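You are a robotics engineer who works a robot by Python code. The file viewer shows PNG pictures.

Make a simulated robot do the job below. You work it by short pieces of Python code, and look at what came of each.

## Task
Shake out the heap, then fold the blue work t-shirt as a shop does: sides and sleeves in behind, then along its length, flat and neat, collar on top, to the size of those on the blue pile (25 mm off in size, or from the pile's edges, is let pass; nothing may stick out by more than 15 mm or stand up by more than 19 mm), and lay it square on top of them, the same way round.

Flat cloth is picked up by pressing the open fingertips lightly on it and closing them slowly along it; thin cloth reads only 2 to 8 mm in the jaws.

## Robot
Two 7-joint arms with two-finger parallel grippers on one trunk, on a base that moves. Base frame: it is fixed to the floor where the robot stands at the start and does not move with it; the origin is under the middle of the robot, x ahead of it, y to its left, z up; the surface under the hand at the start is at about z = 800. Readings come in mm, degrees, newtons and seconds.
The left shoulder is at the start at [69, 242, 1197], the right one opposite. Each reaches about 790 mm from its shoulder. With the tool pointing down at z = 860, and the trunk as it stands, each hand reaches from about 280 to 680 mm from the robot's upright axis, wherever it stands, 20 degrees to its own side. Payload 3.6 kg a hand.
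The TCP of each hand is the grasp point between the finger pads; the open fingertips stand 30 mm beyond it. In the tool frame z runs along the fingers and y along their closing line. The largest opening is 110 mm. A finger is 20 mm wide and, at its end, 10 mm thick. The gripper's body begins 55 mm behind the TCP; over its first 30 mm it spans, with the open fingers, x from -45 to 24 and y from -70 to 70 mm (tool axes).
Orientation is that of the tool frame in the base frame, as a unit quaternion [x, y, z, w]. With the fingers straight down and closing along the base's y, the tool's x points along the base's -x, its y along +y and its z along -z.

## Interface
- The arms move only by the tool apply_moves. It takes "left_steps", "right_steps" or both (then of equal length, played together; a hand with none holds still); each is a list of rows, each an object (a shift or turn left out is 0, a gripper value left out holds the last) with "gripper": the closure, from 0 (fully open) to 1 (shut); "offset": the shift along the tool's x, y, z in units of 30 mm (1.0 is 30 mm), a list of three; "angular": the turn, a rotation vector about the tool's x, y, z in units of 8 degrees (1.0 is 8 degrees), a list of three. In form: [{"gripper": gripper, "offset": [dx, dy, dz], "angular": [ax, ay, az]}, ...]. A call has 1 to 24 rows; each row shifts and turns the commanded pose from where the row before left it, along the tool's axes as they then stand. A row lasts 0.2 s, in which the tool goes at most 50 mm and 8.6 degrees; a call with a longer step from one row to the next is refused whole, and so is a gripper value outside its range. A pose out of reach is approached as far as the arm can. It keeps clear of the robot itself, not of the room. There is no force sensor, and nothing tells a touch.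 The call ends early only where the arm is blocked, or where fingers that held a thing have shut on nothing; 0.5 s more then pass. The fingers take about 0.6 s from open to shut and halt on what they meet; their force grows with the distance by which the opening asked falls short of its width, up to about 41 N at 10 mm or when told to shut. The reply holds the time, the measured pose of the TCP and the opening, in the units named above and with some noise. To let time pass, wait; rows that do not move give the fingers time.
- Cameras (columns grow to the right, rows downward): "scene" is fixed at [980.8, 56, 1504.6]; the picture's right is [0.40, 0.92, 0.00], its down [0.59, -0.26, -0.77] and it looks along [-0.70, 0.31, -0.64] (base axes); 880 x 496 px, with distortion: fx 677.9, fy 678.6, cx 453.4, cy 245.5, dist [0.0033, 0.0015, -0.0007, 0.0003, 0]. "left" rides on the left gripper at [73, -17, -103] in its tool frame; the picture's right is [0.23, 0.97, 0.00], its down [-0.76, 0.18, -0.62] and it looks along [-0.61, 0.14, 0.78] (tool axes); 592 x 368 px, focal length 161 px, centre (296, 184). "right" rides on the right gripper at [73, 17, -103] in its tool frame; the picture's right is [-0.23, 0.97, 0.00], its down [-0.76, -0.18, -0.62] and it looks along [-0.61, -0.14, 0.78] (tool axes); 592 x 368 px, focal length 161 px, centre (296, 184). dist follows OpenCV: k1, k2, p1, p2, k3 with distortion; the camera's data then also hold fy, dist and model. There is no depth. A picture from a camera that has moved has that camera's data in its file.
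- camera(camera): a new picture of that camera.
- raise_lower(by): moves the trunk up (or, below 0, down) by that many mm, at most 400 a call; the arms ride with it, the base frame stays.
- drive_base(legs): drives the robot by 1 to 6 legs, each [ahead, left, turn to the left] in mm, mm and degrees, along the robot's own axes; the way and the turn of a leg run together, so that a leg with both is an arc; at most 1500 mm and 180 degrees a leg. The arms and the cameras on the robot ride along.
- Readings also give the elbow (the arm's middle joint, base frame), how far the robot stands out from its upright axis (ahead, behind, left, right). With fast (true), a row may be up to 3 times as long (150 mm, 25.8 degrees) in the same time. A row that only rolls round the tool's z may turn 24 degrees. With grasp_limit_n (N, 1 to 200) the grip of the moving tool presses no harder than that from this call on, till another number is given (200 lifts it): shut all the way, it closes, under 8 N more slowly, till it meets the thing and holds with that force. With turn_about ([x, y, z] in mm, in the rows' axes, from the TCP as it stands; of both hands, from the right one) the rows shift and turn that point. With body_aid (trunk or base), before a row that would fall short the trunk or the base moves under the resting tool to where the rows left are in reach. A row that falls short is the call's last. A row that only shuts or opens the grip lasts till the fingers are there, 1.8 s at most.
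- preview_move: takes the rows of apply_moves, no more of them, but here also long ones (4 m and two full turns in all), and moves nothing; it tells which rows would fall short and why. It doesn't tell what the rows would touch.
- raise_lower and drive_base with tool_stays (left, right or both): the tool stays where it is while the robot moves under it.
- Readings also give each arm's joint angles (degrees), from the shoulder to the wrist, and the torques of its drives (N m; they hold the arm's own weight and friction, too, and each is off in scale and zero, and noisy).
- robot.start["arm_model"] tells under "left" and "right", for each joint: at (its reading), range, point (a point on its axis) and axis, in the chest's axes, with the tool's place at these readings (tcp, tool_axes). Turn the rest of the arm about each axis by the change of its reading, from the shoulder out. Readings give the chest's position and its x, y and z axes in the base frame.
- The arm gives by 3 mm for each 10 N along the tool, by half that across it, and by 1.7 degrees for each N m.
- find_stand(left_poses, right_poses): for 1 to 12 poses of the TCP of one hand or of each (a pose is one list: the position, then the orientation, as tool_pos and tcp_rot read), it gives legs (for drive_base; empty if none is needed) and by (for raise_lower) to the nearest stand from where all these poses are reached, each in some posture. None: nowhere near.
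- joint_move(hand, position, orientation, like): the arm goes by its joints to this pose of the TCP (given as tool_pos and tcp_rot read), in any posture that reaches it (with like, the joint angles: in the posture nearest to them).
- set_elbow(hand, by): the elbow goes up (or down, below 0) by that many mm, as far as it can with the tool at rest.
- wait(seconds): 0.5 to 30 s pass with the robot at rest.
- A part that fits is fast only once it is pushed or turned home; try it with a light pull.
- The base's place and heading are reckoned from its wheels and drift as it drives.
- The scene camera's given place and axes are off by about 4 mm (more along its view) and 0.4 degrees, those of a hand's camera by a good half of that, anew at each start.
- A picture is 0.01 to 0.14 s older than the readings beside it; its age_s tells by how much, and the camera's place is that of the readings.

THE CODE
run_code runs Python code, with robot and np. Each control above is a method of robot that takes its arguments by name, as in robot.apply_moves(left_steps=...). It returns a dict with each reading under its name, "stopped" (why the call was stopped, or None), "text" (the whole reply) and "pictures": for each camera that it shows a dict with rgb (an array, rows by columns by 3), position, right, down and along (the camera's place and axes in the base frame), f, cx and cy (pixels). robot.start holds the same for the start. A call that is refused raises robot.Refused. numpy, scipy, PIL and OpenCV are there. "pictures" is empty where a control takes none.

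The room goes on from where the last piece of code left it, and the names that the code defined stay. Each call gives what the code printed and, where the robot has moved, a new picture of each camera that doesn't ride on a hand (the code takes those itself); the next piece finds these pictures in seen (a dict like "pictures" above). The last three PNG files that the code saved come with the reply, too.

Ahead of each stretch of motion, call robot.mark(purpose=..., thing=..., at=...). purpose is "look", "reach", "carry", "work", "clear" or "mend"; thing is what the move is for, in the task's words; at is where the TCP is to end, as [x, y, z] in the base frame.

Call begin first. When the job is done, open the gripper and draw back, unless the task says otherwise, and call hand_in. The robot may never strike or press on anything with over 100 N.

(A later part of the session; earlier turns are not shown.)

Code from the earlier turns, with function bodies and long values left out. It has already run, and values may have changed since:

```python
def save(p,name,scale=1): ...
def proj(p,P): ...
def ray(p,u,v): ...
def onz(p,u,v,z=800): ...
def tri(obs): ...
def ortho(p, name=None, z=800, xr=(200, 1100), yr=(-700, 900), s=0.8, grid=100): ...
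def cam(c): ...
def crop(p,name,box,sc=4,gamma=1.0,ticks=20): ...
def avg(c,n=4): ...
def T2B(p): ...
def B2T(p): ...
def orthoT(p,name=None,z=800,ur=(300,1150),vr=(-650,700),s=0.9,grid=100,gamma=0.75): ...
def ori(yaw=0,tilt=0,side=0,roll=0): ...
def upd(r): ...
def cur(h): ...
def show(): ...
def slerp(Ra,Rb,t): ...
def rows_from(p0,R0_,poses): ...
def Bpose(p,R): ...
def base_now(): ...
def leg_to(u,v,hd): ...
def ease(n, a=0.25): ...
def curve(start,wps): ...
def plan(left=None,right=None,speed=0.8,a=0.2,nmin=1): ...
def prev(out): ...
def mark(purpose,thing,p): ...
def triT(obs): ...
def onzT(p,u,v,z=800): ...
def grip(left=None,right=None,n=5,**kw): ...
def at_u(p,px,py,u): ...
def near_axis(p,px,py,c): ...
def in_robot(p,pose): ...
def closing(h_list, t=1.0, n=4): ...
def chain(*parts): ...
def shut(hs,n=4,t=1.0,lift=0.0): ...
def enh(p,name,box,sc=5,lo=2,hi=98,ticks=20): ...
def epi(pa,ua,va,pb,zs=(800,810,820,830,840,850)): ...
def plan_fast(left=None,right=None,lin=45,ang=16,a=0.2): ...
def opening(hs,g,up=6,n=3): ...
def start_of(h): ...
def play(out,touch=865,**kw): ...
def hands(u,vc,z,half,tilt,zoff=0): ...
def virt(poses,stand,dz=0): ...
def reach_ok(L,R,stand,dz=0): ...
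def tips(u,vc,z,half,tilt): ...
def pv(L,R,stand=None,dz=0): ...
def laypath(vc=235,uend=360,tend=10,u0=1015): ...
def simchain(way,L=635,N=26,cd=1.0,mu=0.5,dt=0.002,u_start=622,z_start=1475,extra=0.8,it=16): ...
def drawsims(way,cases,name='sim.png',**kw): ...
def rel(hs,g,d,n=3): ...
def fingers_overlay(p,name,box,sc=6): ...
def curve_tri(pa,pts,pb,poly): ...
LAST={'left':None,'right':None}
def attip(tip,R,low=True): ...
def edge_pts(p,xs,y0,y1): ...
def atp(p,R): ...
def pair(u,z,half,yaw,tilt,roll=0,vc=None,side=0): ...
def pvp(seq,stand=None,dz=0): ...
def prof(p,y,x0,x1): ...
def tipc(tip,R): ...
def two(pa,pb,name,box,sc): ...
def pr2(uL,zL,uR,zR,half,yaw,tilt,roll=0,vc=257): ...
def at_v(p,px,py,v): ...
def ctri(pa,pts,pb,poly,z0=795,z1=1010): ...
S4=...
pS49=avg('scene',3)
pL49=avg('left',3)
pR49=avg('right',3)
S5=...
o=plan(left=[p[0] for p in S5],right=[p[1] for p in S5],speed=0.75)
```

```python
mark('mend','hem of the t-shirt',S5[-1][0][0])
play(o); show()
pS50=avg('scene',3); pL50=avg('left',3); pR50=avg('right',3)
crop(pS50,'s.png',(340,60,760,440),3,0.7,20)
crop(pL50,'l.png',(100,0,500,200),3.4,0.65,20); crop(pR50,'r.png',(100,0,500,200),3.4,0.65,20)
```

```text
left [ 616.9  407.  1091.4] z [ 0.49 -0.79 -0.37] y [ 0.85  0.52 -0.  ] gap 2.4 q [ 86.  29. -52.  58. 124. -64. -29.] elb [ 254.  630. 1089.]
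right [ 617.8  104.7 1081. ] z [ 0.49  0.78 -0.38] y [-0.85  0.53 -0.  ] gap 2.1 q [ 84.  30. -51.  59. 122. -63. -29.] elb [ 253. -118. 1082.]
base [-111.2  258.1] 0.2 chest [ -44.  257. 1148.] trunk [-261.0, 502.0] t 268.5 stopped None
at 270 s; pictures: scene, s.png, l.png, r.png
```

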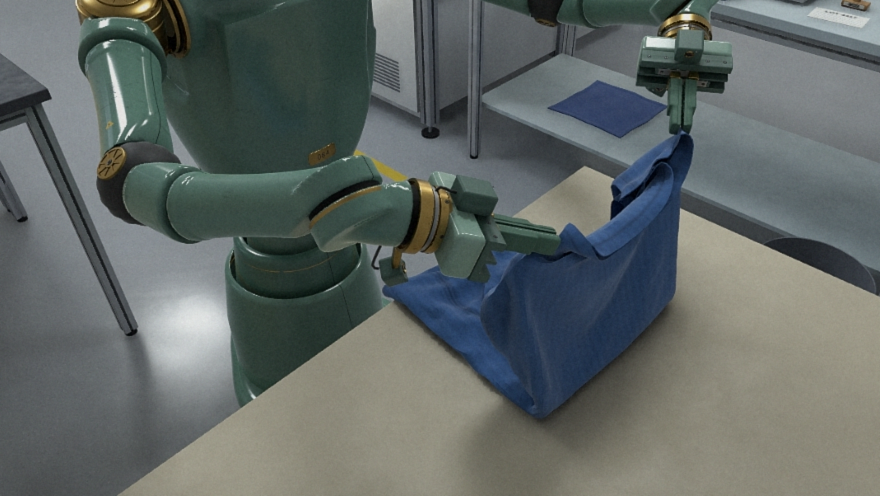

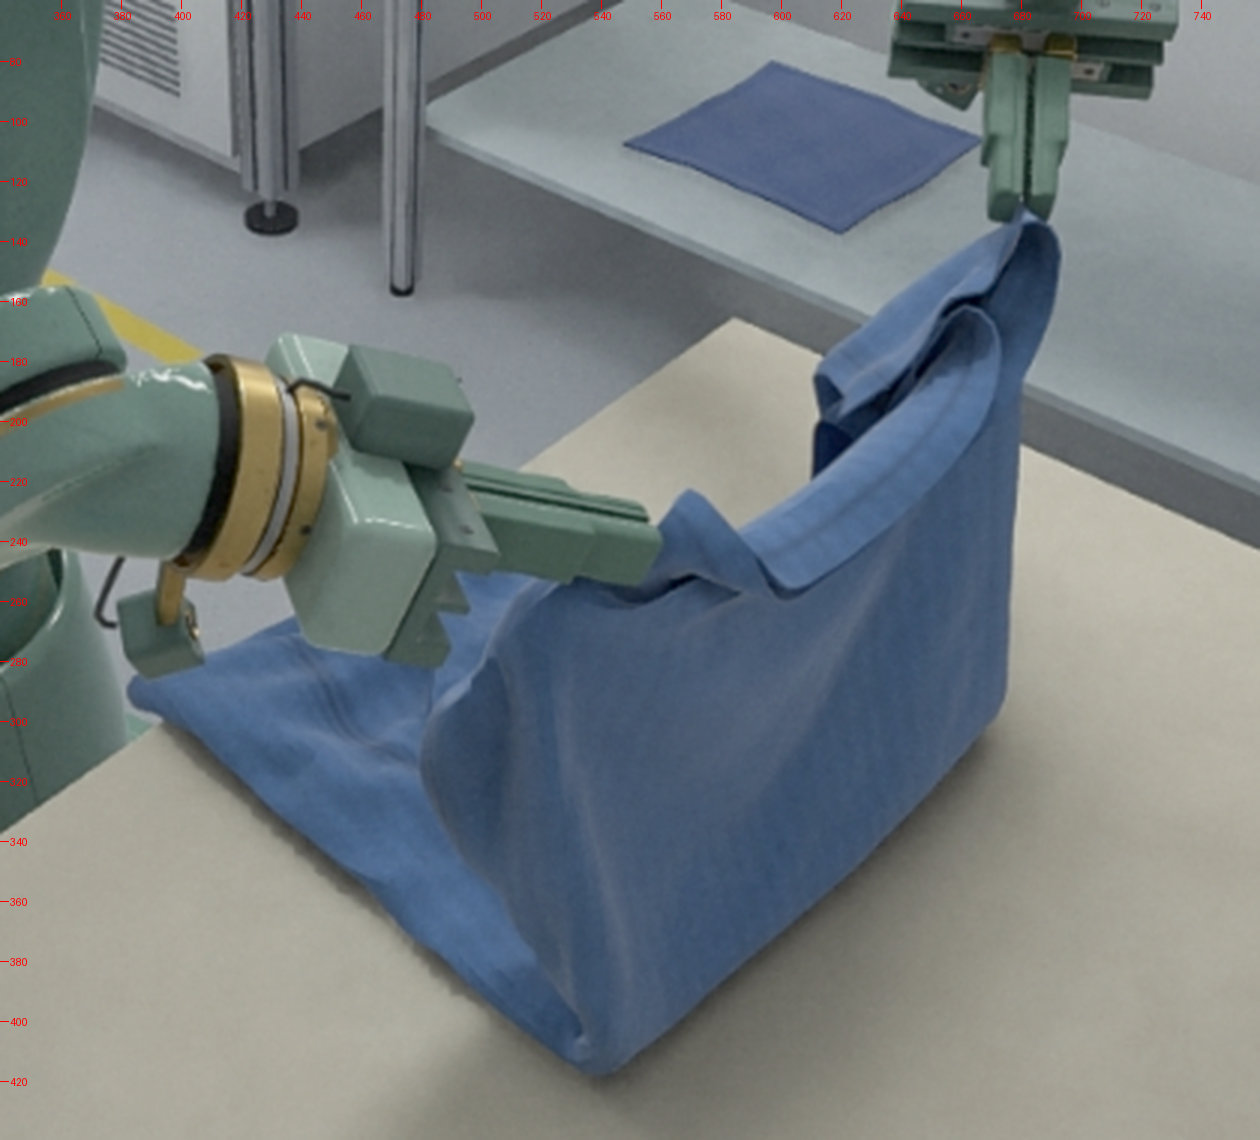

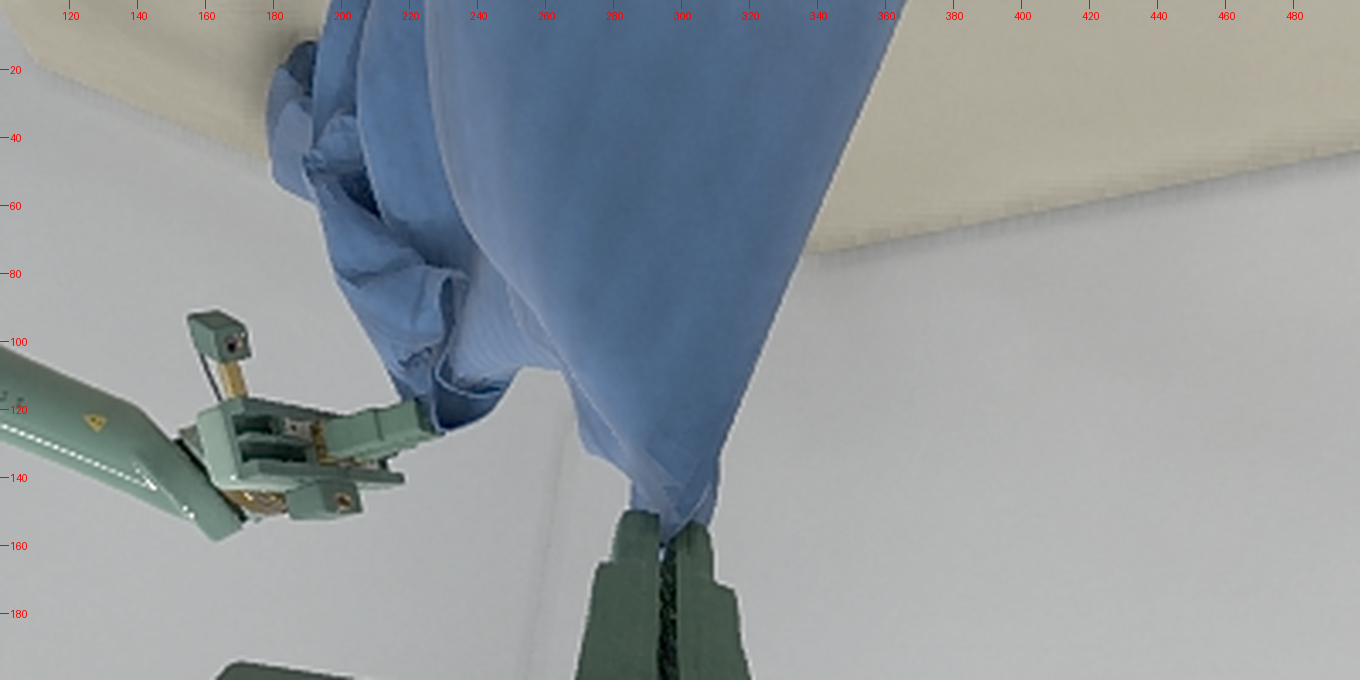

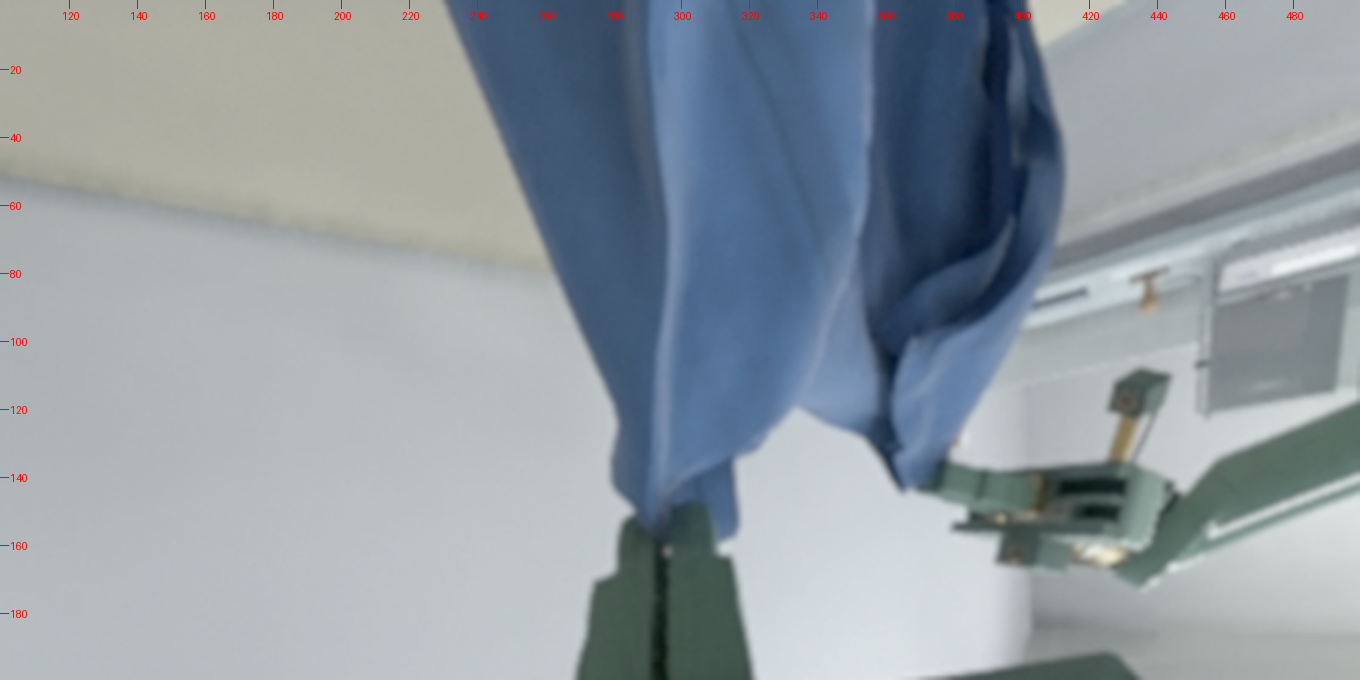

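```python
S6=[pr2(628,1078,628,1068,134,58,68,vc=256),pr2(665,1094,665,1088,122,55,64,vc=257),pr2(740,1032,740,1030,110,48,58,vc=258),pr2(815,962,815,962,110,34,52,vc=259),pr2(880,898,880,900,118,20,47,vc=260),pr2(922,848,921,851,126,8,42,vc=261),pr2(941,815,940,819,127,0,38,vc=261)]
print(pv([p[0] for p in S6],[p[1] for p in S6],(182,260,0),0))
```

```text
every row is in reach
at 270 s; pictures: scene
```

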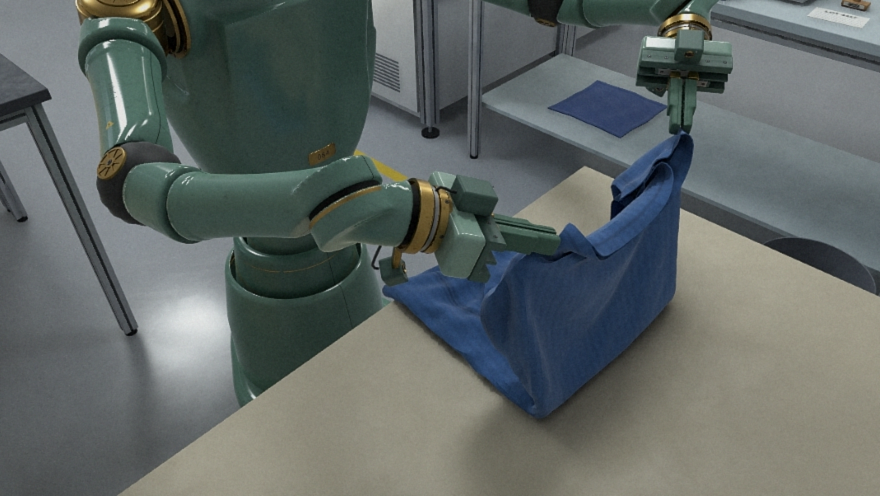

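```python
mark('mend','hem of the t-shirt',S6[0][0][0])
r=upd(robot.drive_base(legs=[leg_to(180,260,0)],tool_stays='both')); LAST['left']=LAST['right']=None
show()
o=plan(left=[p[0] for p in S6[1:4]],right=[p[1] for p in S6[1:4]],speed=0.75)
print(len(o['left']),prev(o))
mark('mend','hem of the t-shirt',S6[3][0][0])
play(o); show()
pS51=avg('scene',3); pL51=avg('left',3); pR51=avg('right',3)
crop(pS51,'s.png',(380,160,880,496),2.8,0.7,20)
crop(pL51,'l.png',(100,0,500,200),3.4,0.65,20); crop(pR51,'r.png',(100,0,500,200),3.4,0.65,20)
```

```text
left [ 617.7  409.  1091.7] z [ 0.5  -0.78 -0.37] y [0.85 0.53 0.  ] gap 2.4 q [ 72.  75. -54. 140.  93. -38.  18.] elb [ 366.  795. 1108.]
right [ 620.3  106.8 1080.8] z [ 0.48  0.79 -0.38] y [-0.85  0.52 -0.  ] gap 2.1 q [ 71.  76. -55. 139.  93. -37.  15.] elb [ 367. -280. 1108.]
base [182.2 257.5] 0.2 chest [ 249.  258. 1148.] trunk [-261.0, 502.0] t 276.1 stopped None
7 every row is in reach
left [800.2 378.2 980.6] z [ 0.65 -0.44 -0.62] y [ 0.56  0.83 -0.  ] gap 2.4 q [ 76.  41. -66. 105.  68. -63.  46.] elb [ 499.  687. 1049.]
right [801.2 139.7 980.6] z [ 0.65  0.44 -0.62] y [-0.56  0.83 -0.  ] gap 2.1 q [ 76.  42. -66. 105.  68. -64.  46.] elb [ 503. -170. 1049.]
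base [182.1 257.4] 0.2 chest [ 249.  258. 1148.] trunk [-261.0, 502.0] t 278.3 stopped None
at 279 s; pictures: scene, s.png, l.png, r.png
```

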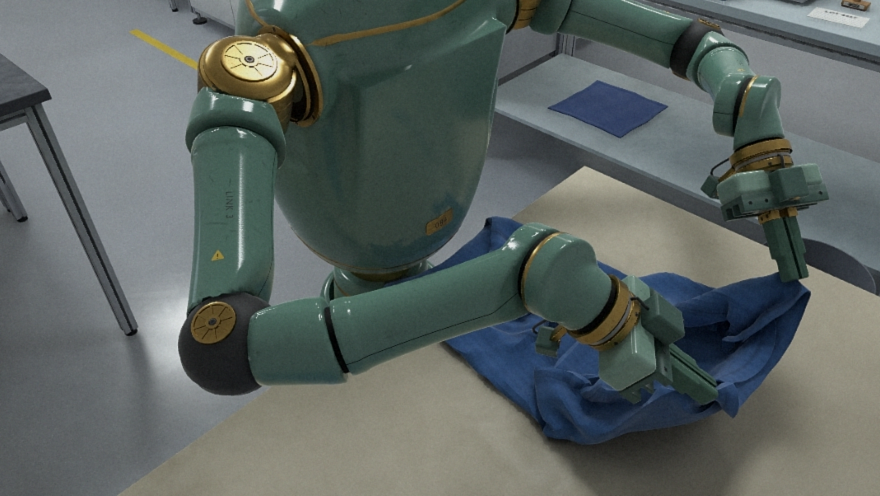

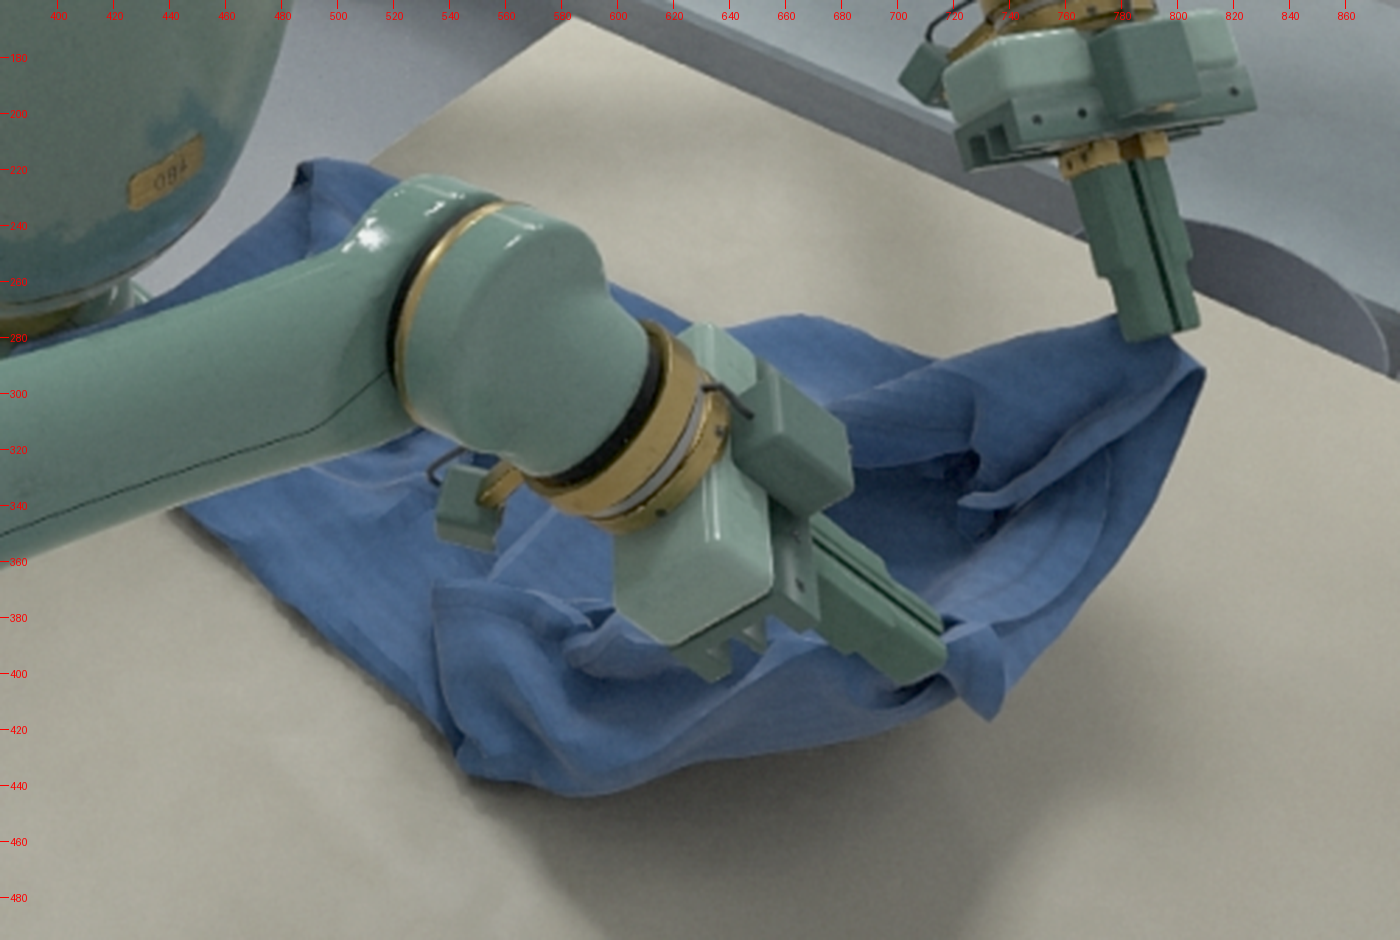

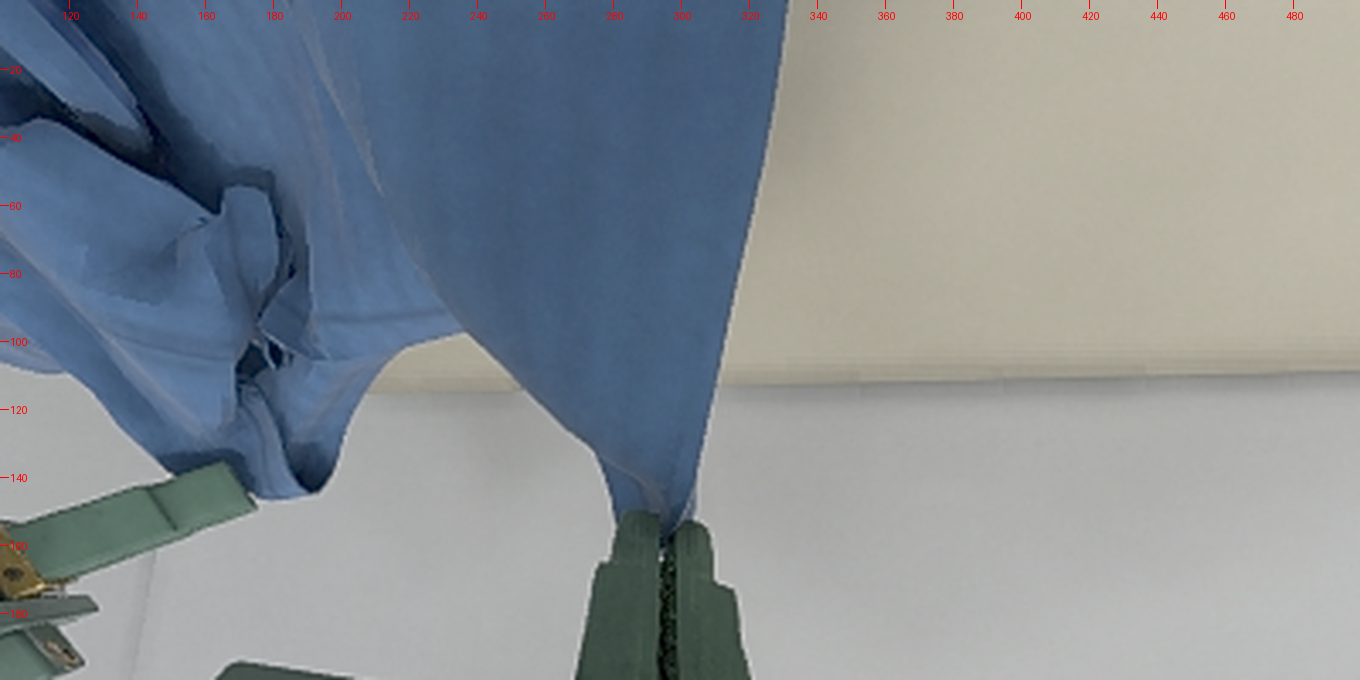

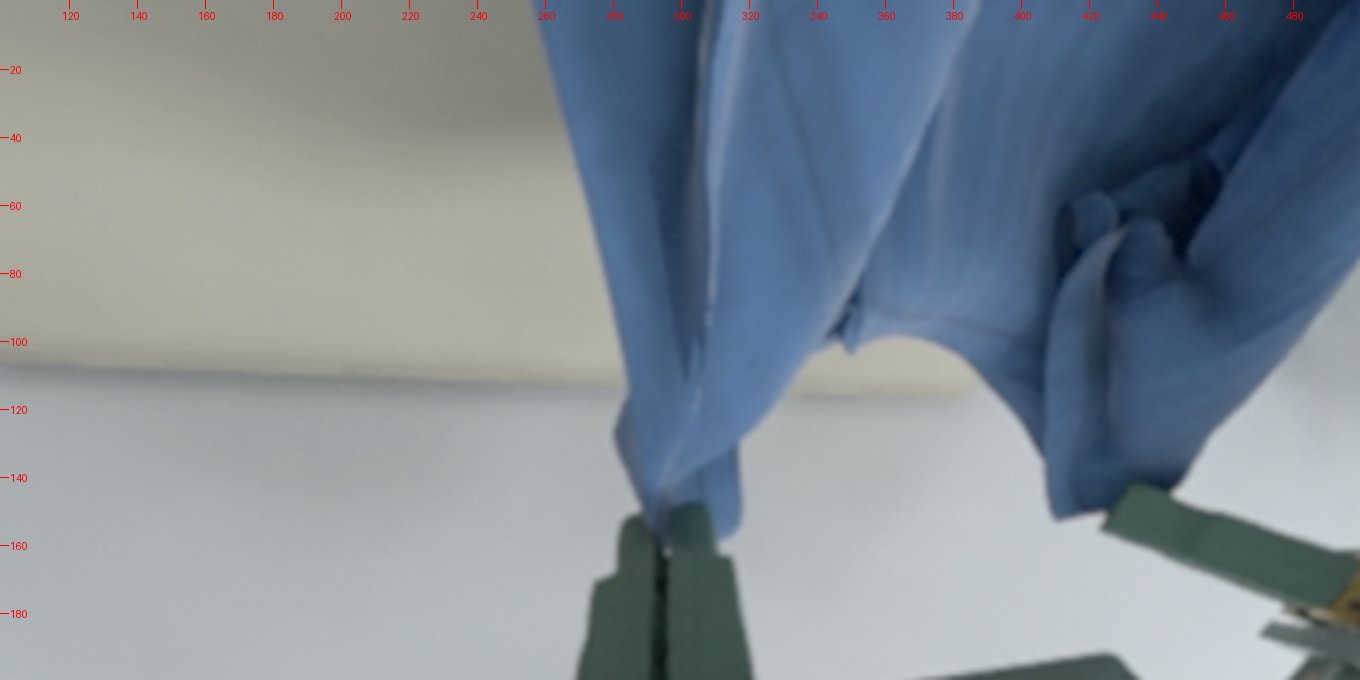

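```python
show()
S7=[pr2(868,920,868,922,122,22,48,vc=260),pr2(912,868,911,871,129,10,43,vc=260),pr2(934,836,933,839,130,3,40,vc=260),pr2(943,817,942,821,129,0,38,vc=260)]
o=plan(left=[p[0] for p in S7],right=[p[1] for p in S7],speed=0.6)
print(len(o['left']),prev(o))
```

```text
left [800.2 378.2 980.6] z [ 0.65 -0.44 -0.62] y [ 0.56  0.83 -0.  ] gap 2.4 q [ 76.  41. -66. 105.  68. -63.  46.] elb [ 499.  687. 1049.]
right [801.2 139.7 980.6] z [ 0.65  0.44 -0.62] y [-0.56  0.83 -0.  ] gap 2.1 q [ 76.  42. -66. 105.  68. -64.  46.] elb [ 503. -170. 1049.]
base [182.1 257.4] 0.2 chest [ 249.  258. 1148.] trunk [-261.0, 502.0] t 278.3 stopped None
8 every row is in reach
at 279 s; pictures: scene
```

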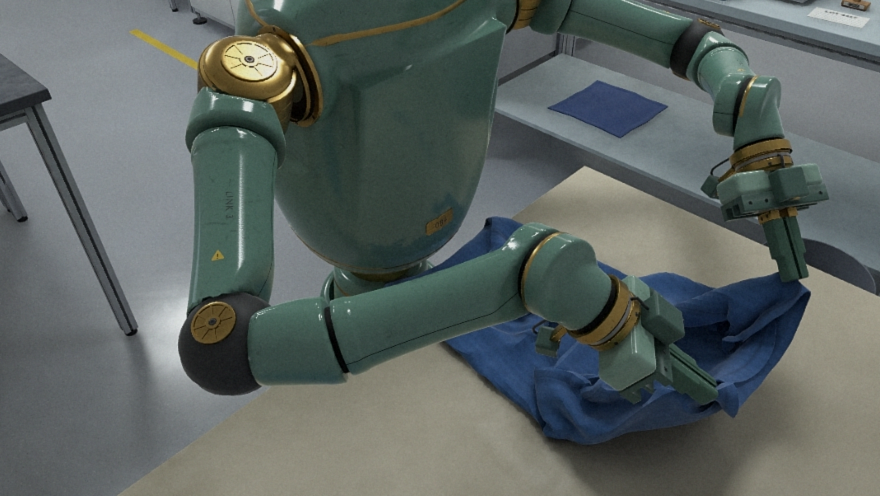

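```python
mark('mend','hem of the t-shirt',S7[-1][0][0])
play(o); show()
pS52=avg('scene',3); pL52=avg('left',3); pR52=avg('right',3)
crop(pS52,'s.png',(380,160,880,496),2.8,0.7,20)
crop(pL52,'l.png',(0,0,592,240),2.4,0.7,40); crop(pR52,'r.png',(0,0,592,240),2.4,0.7,40)
```

```text
left [930.6 389.7 838.7] z [ 0.61 -0.   -0.79] y [0. 1. 0.] gap 2.4 q [ 77.   8. -68.  44.  54. -63.  58.] elb [ 557.  519. 1028.]
right [928.8 130.9 843.1] z [ 0.62 -0.   -0.78] y [ 0.  1. -0.] gap 2.1 q [ 77.  10. -70.  47.  55. -65.  61.] elb [ 560.   -9. 1029.]
base [182.1 257.4] 0.2 chest [ 249.  258. 1147.] trunk [-261.0, 502.0] t 281.2 stopped None
at 281 s; pictures: scene, s.png, l.png, r.png
```

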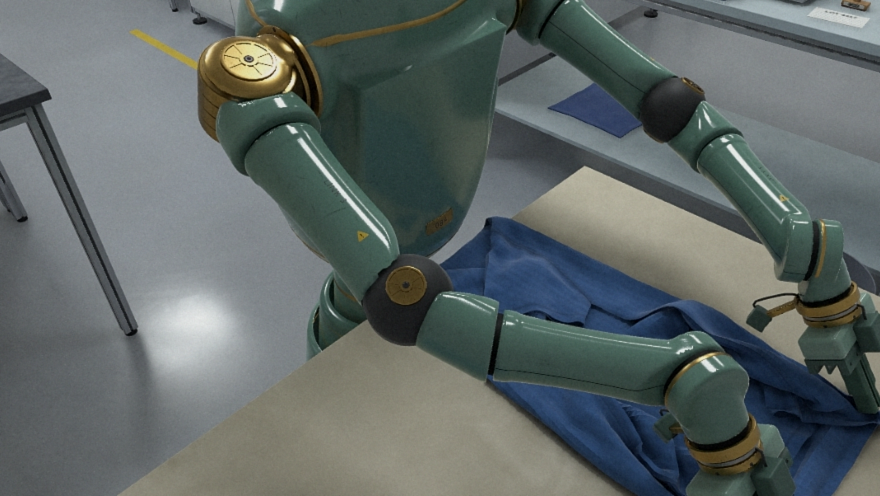

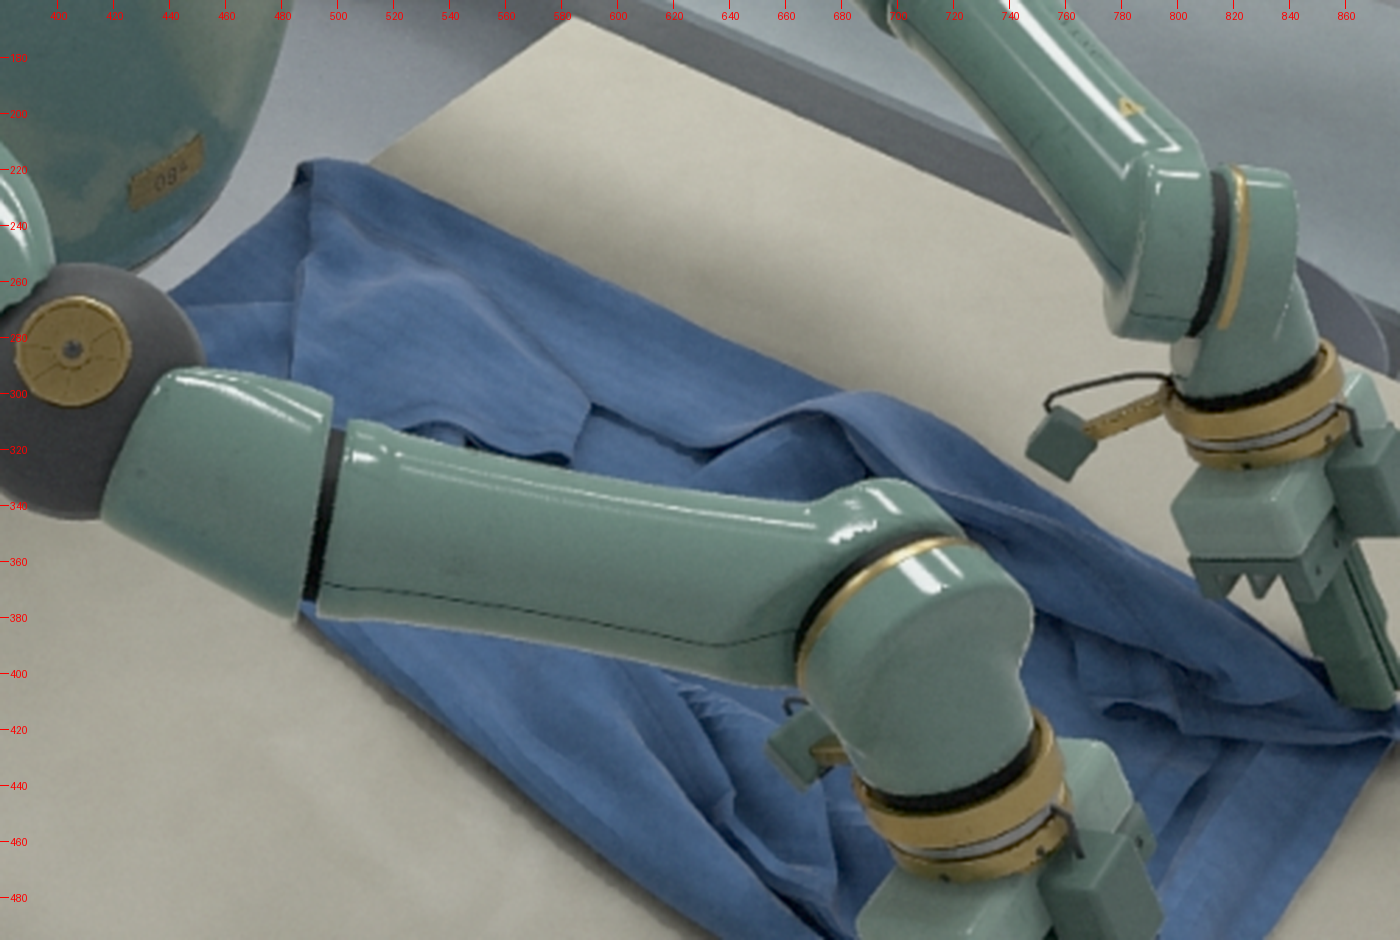

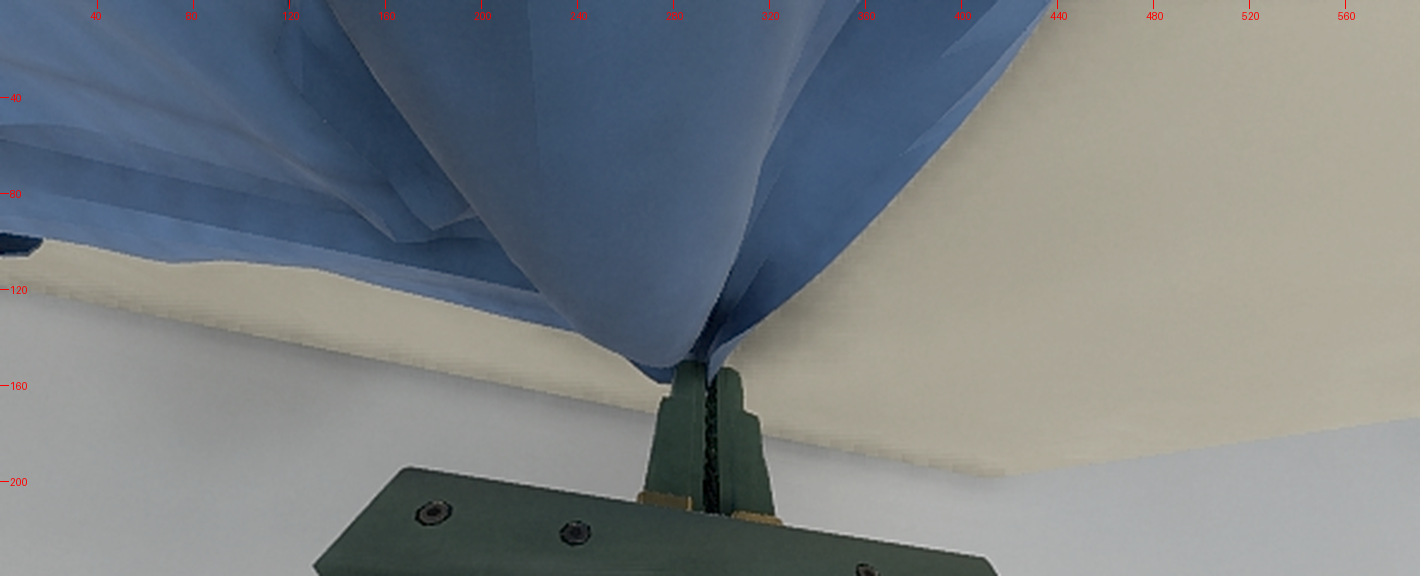

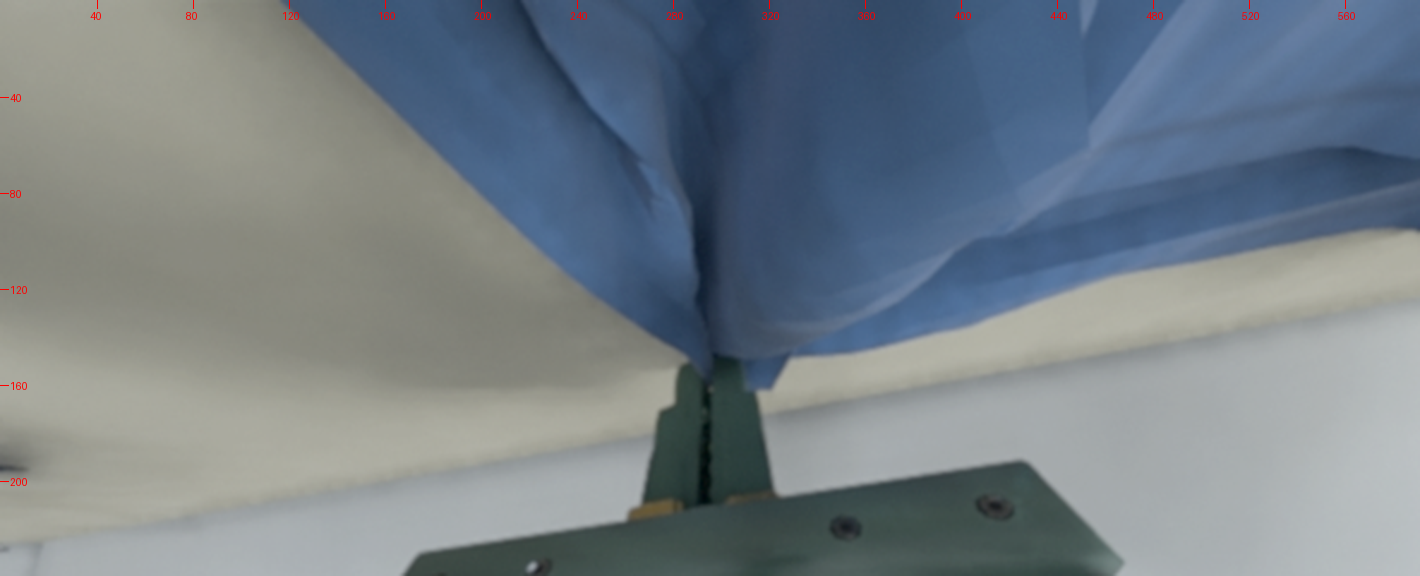

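```python
L0,R0_=start_of('left'),start_of('right')
PLv=(np.array([790,400,950.]),ori(0,25,-8)); PRv=(np.array([790,80,950.]),ori(0,25,8))
o=chain(lambda:rel(['left','right'],0.84,{'left':(0,1,4),'right':(0,-1,4)},2),
        lambda:plan(left=[(L0[0]+[-18,6,50],ori(0,37),0.8),(PLv[0],PLv[1],0.66)],right=[(R0_[0]+[-18,-8,50],ori(0,37),0.8),(PRv[0],PRv[1],0.66)],speed=0.8))
print(len(o['left']),prev(o))
mark('mend','hem corners of the t-shirt',PLv[0])
play(o)
pL53=avg('left',4); pR53=avg('right',4); pS53=avg('scene',4); show()
crop(pL53,'l.png',(40,0,440,220),3.5,0.62,20); crop(pR53,'r.png',(180,0,580,220),3.5,0.62,20)
orthoT(pS53,'s.png',z=810,ur=(320,1000),vr=(20,480),s=1.9,grid=50,gamma=0.65)
```

```text
8 every row is in reach
left [790.  400.7 949.5] z [ 0.42 -0.14 -0.9 ] y [ 0.06  0.99 -0.13] gap 38.1 q [  79.   32.  -63.   95.   88. -102.   84.] elb [ 530.  643. 1052.]
right [788.7  79.6 950.2] z [ 0.42  0.14 -0.9 ] y [-0.05  0.99  0.13] gap 38.1 q [  78.   38.  -62.   97.   90. -100.   81.] elb [ 518. -153. 1056.]
base [182.2 257.4] 0.2 chest [ 249.  258. 1147.] trunk [-261.0, 502.0] t 283.6 stopped None
at 284 s; pictures: scene, l.png, r.png, s.png
```

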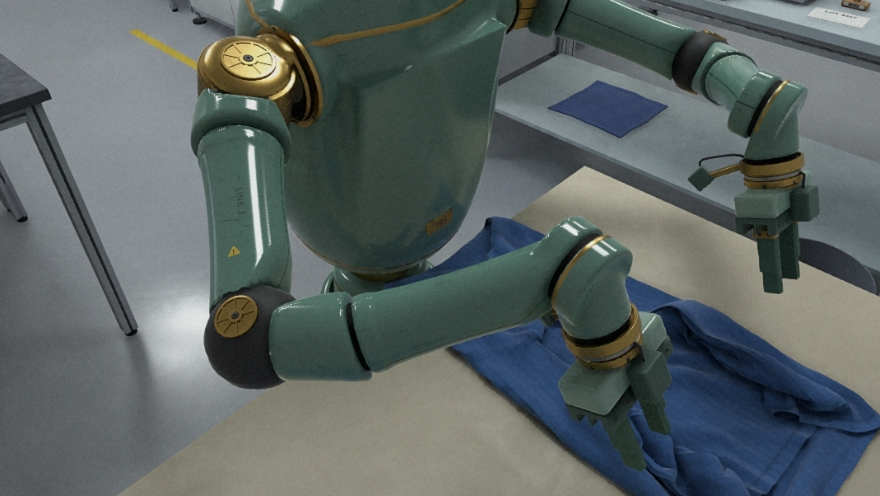

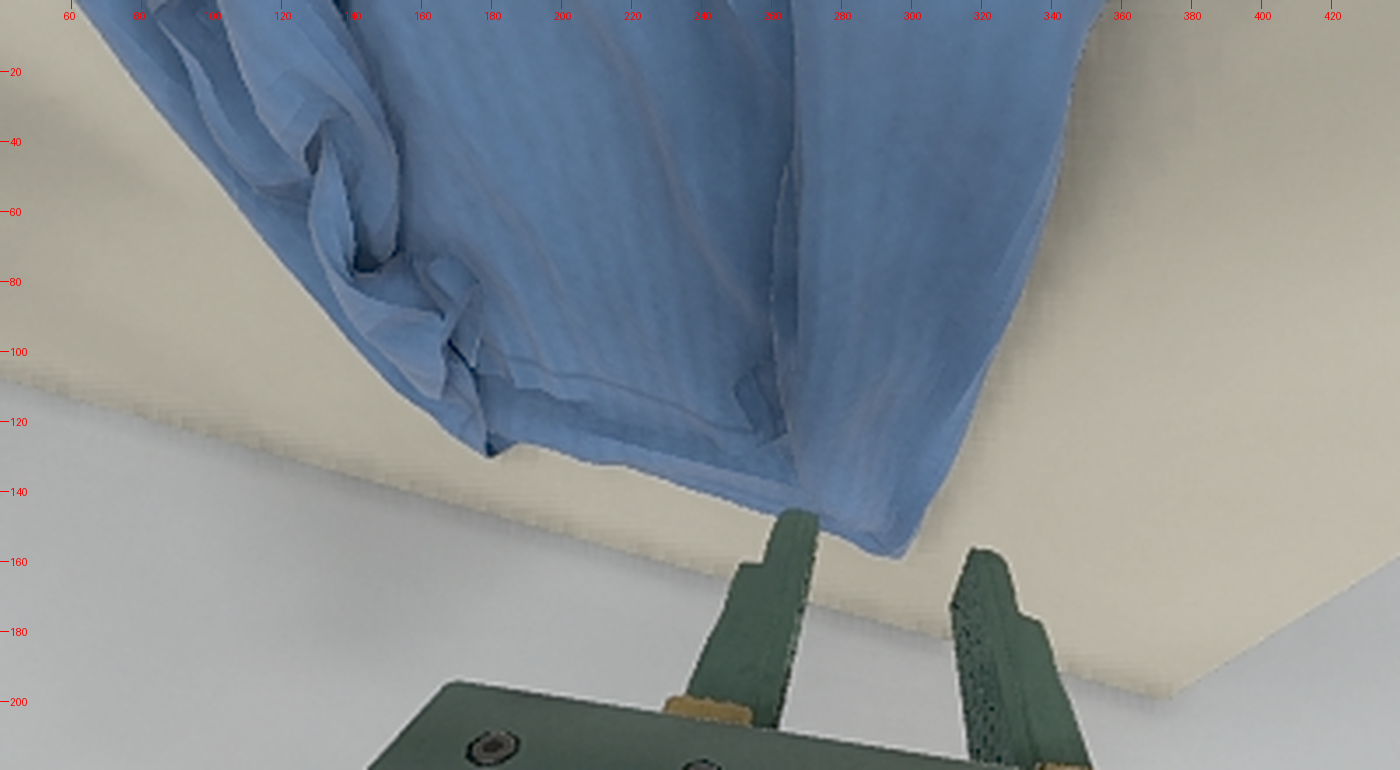

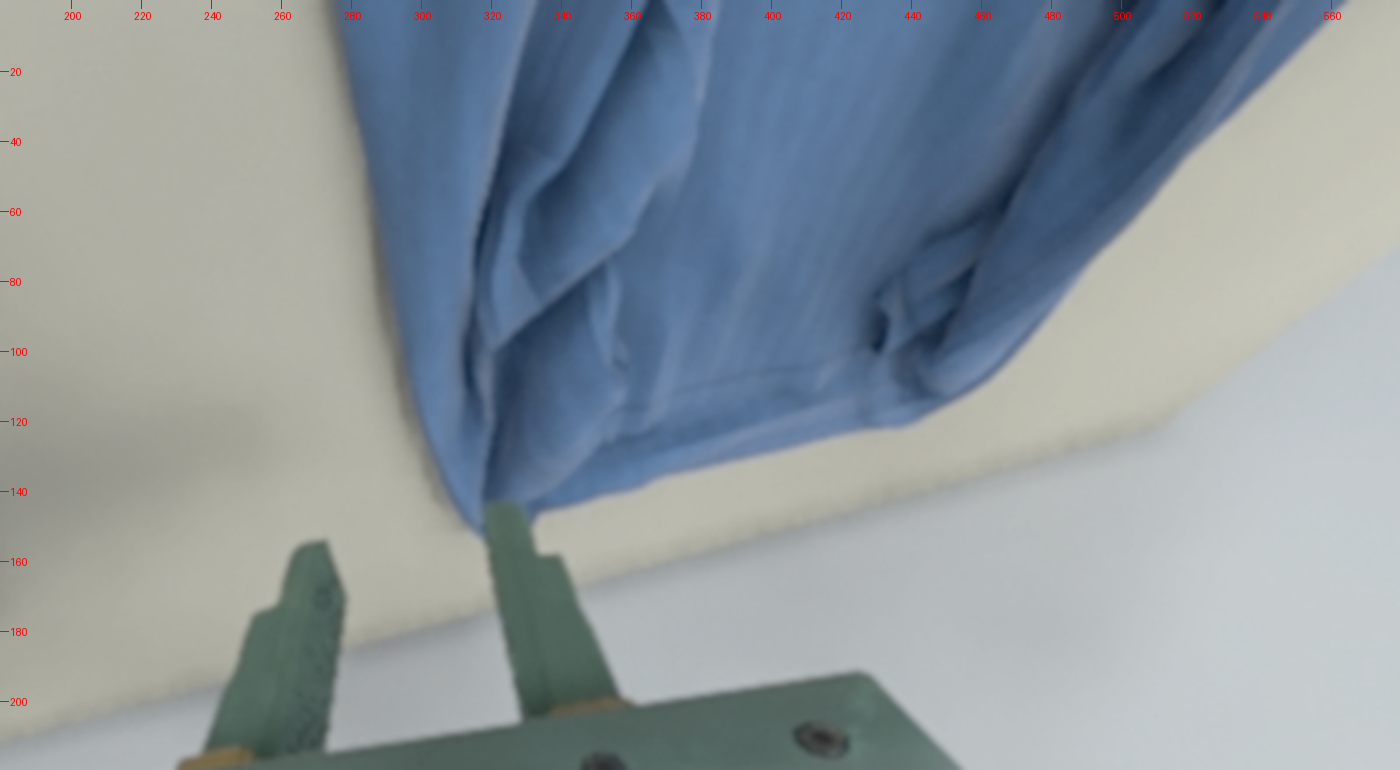

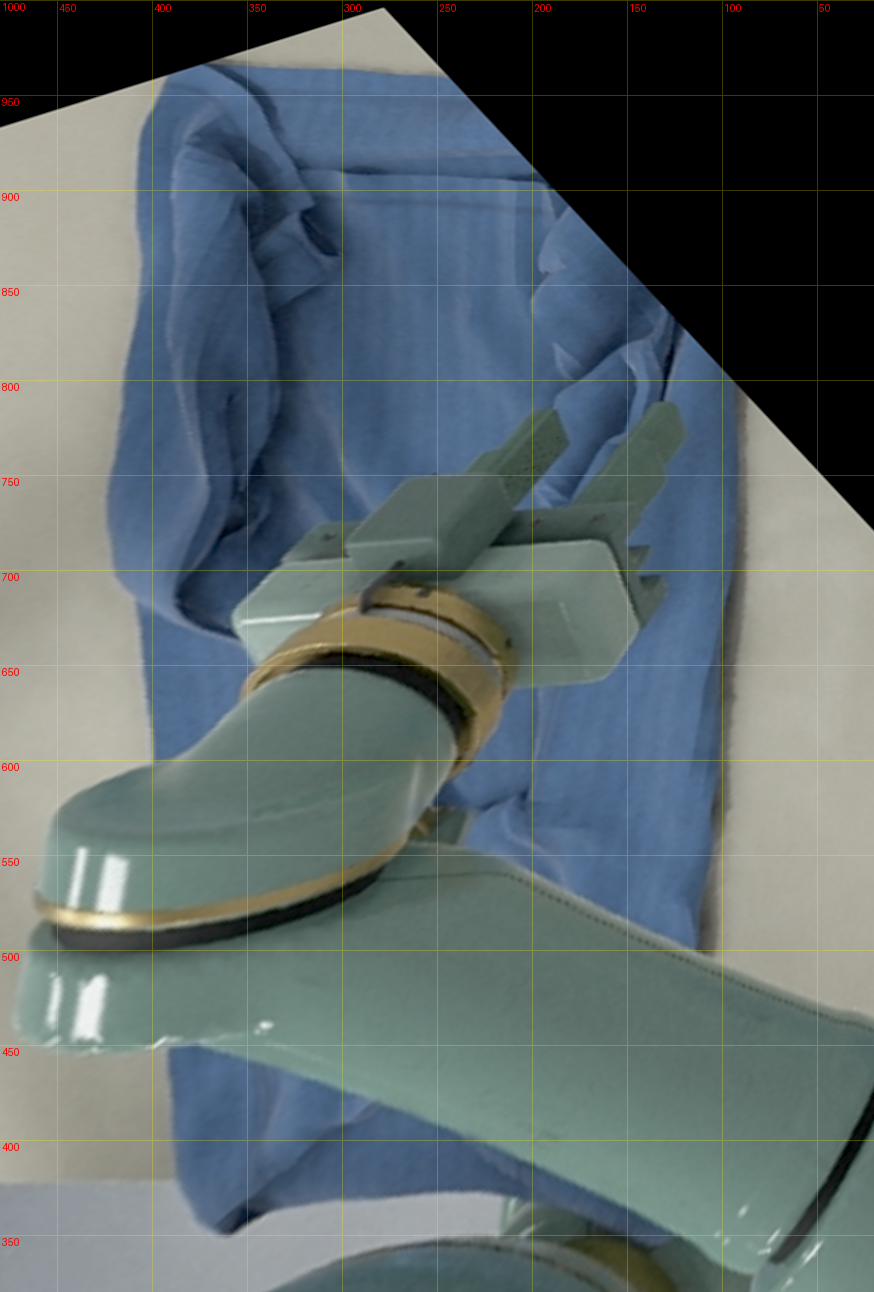

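```python
crop(pS53,'s.png',(700,330,880,470),7.5,0.55,10)
crop(pL53,'l.png',(110,20,230,140),9,0.55,10); crop(pR53,'r.png',(300,30,480,150),7.5,0.55,10)
```

```text
at 284 s; pictures: s.png, l.png, r.png
```

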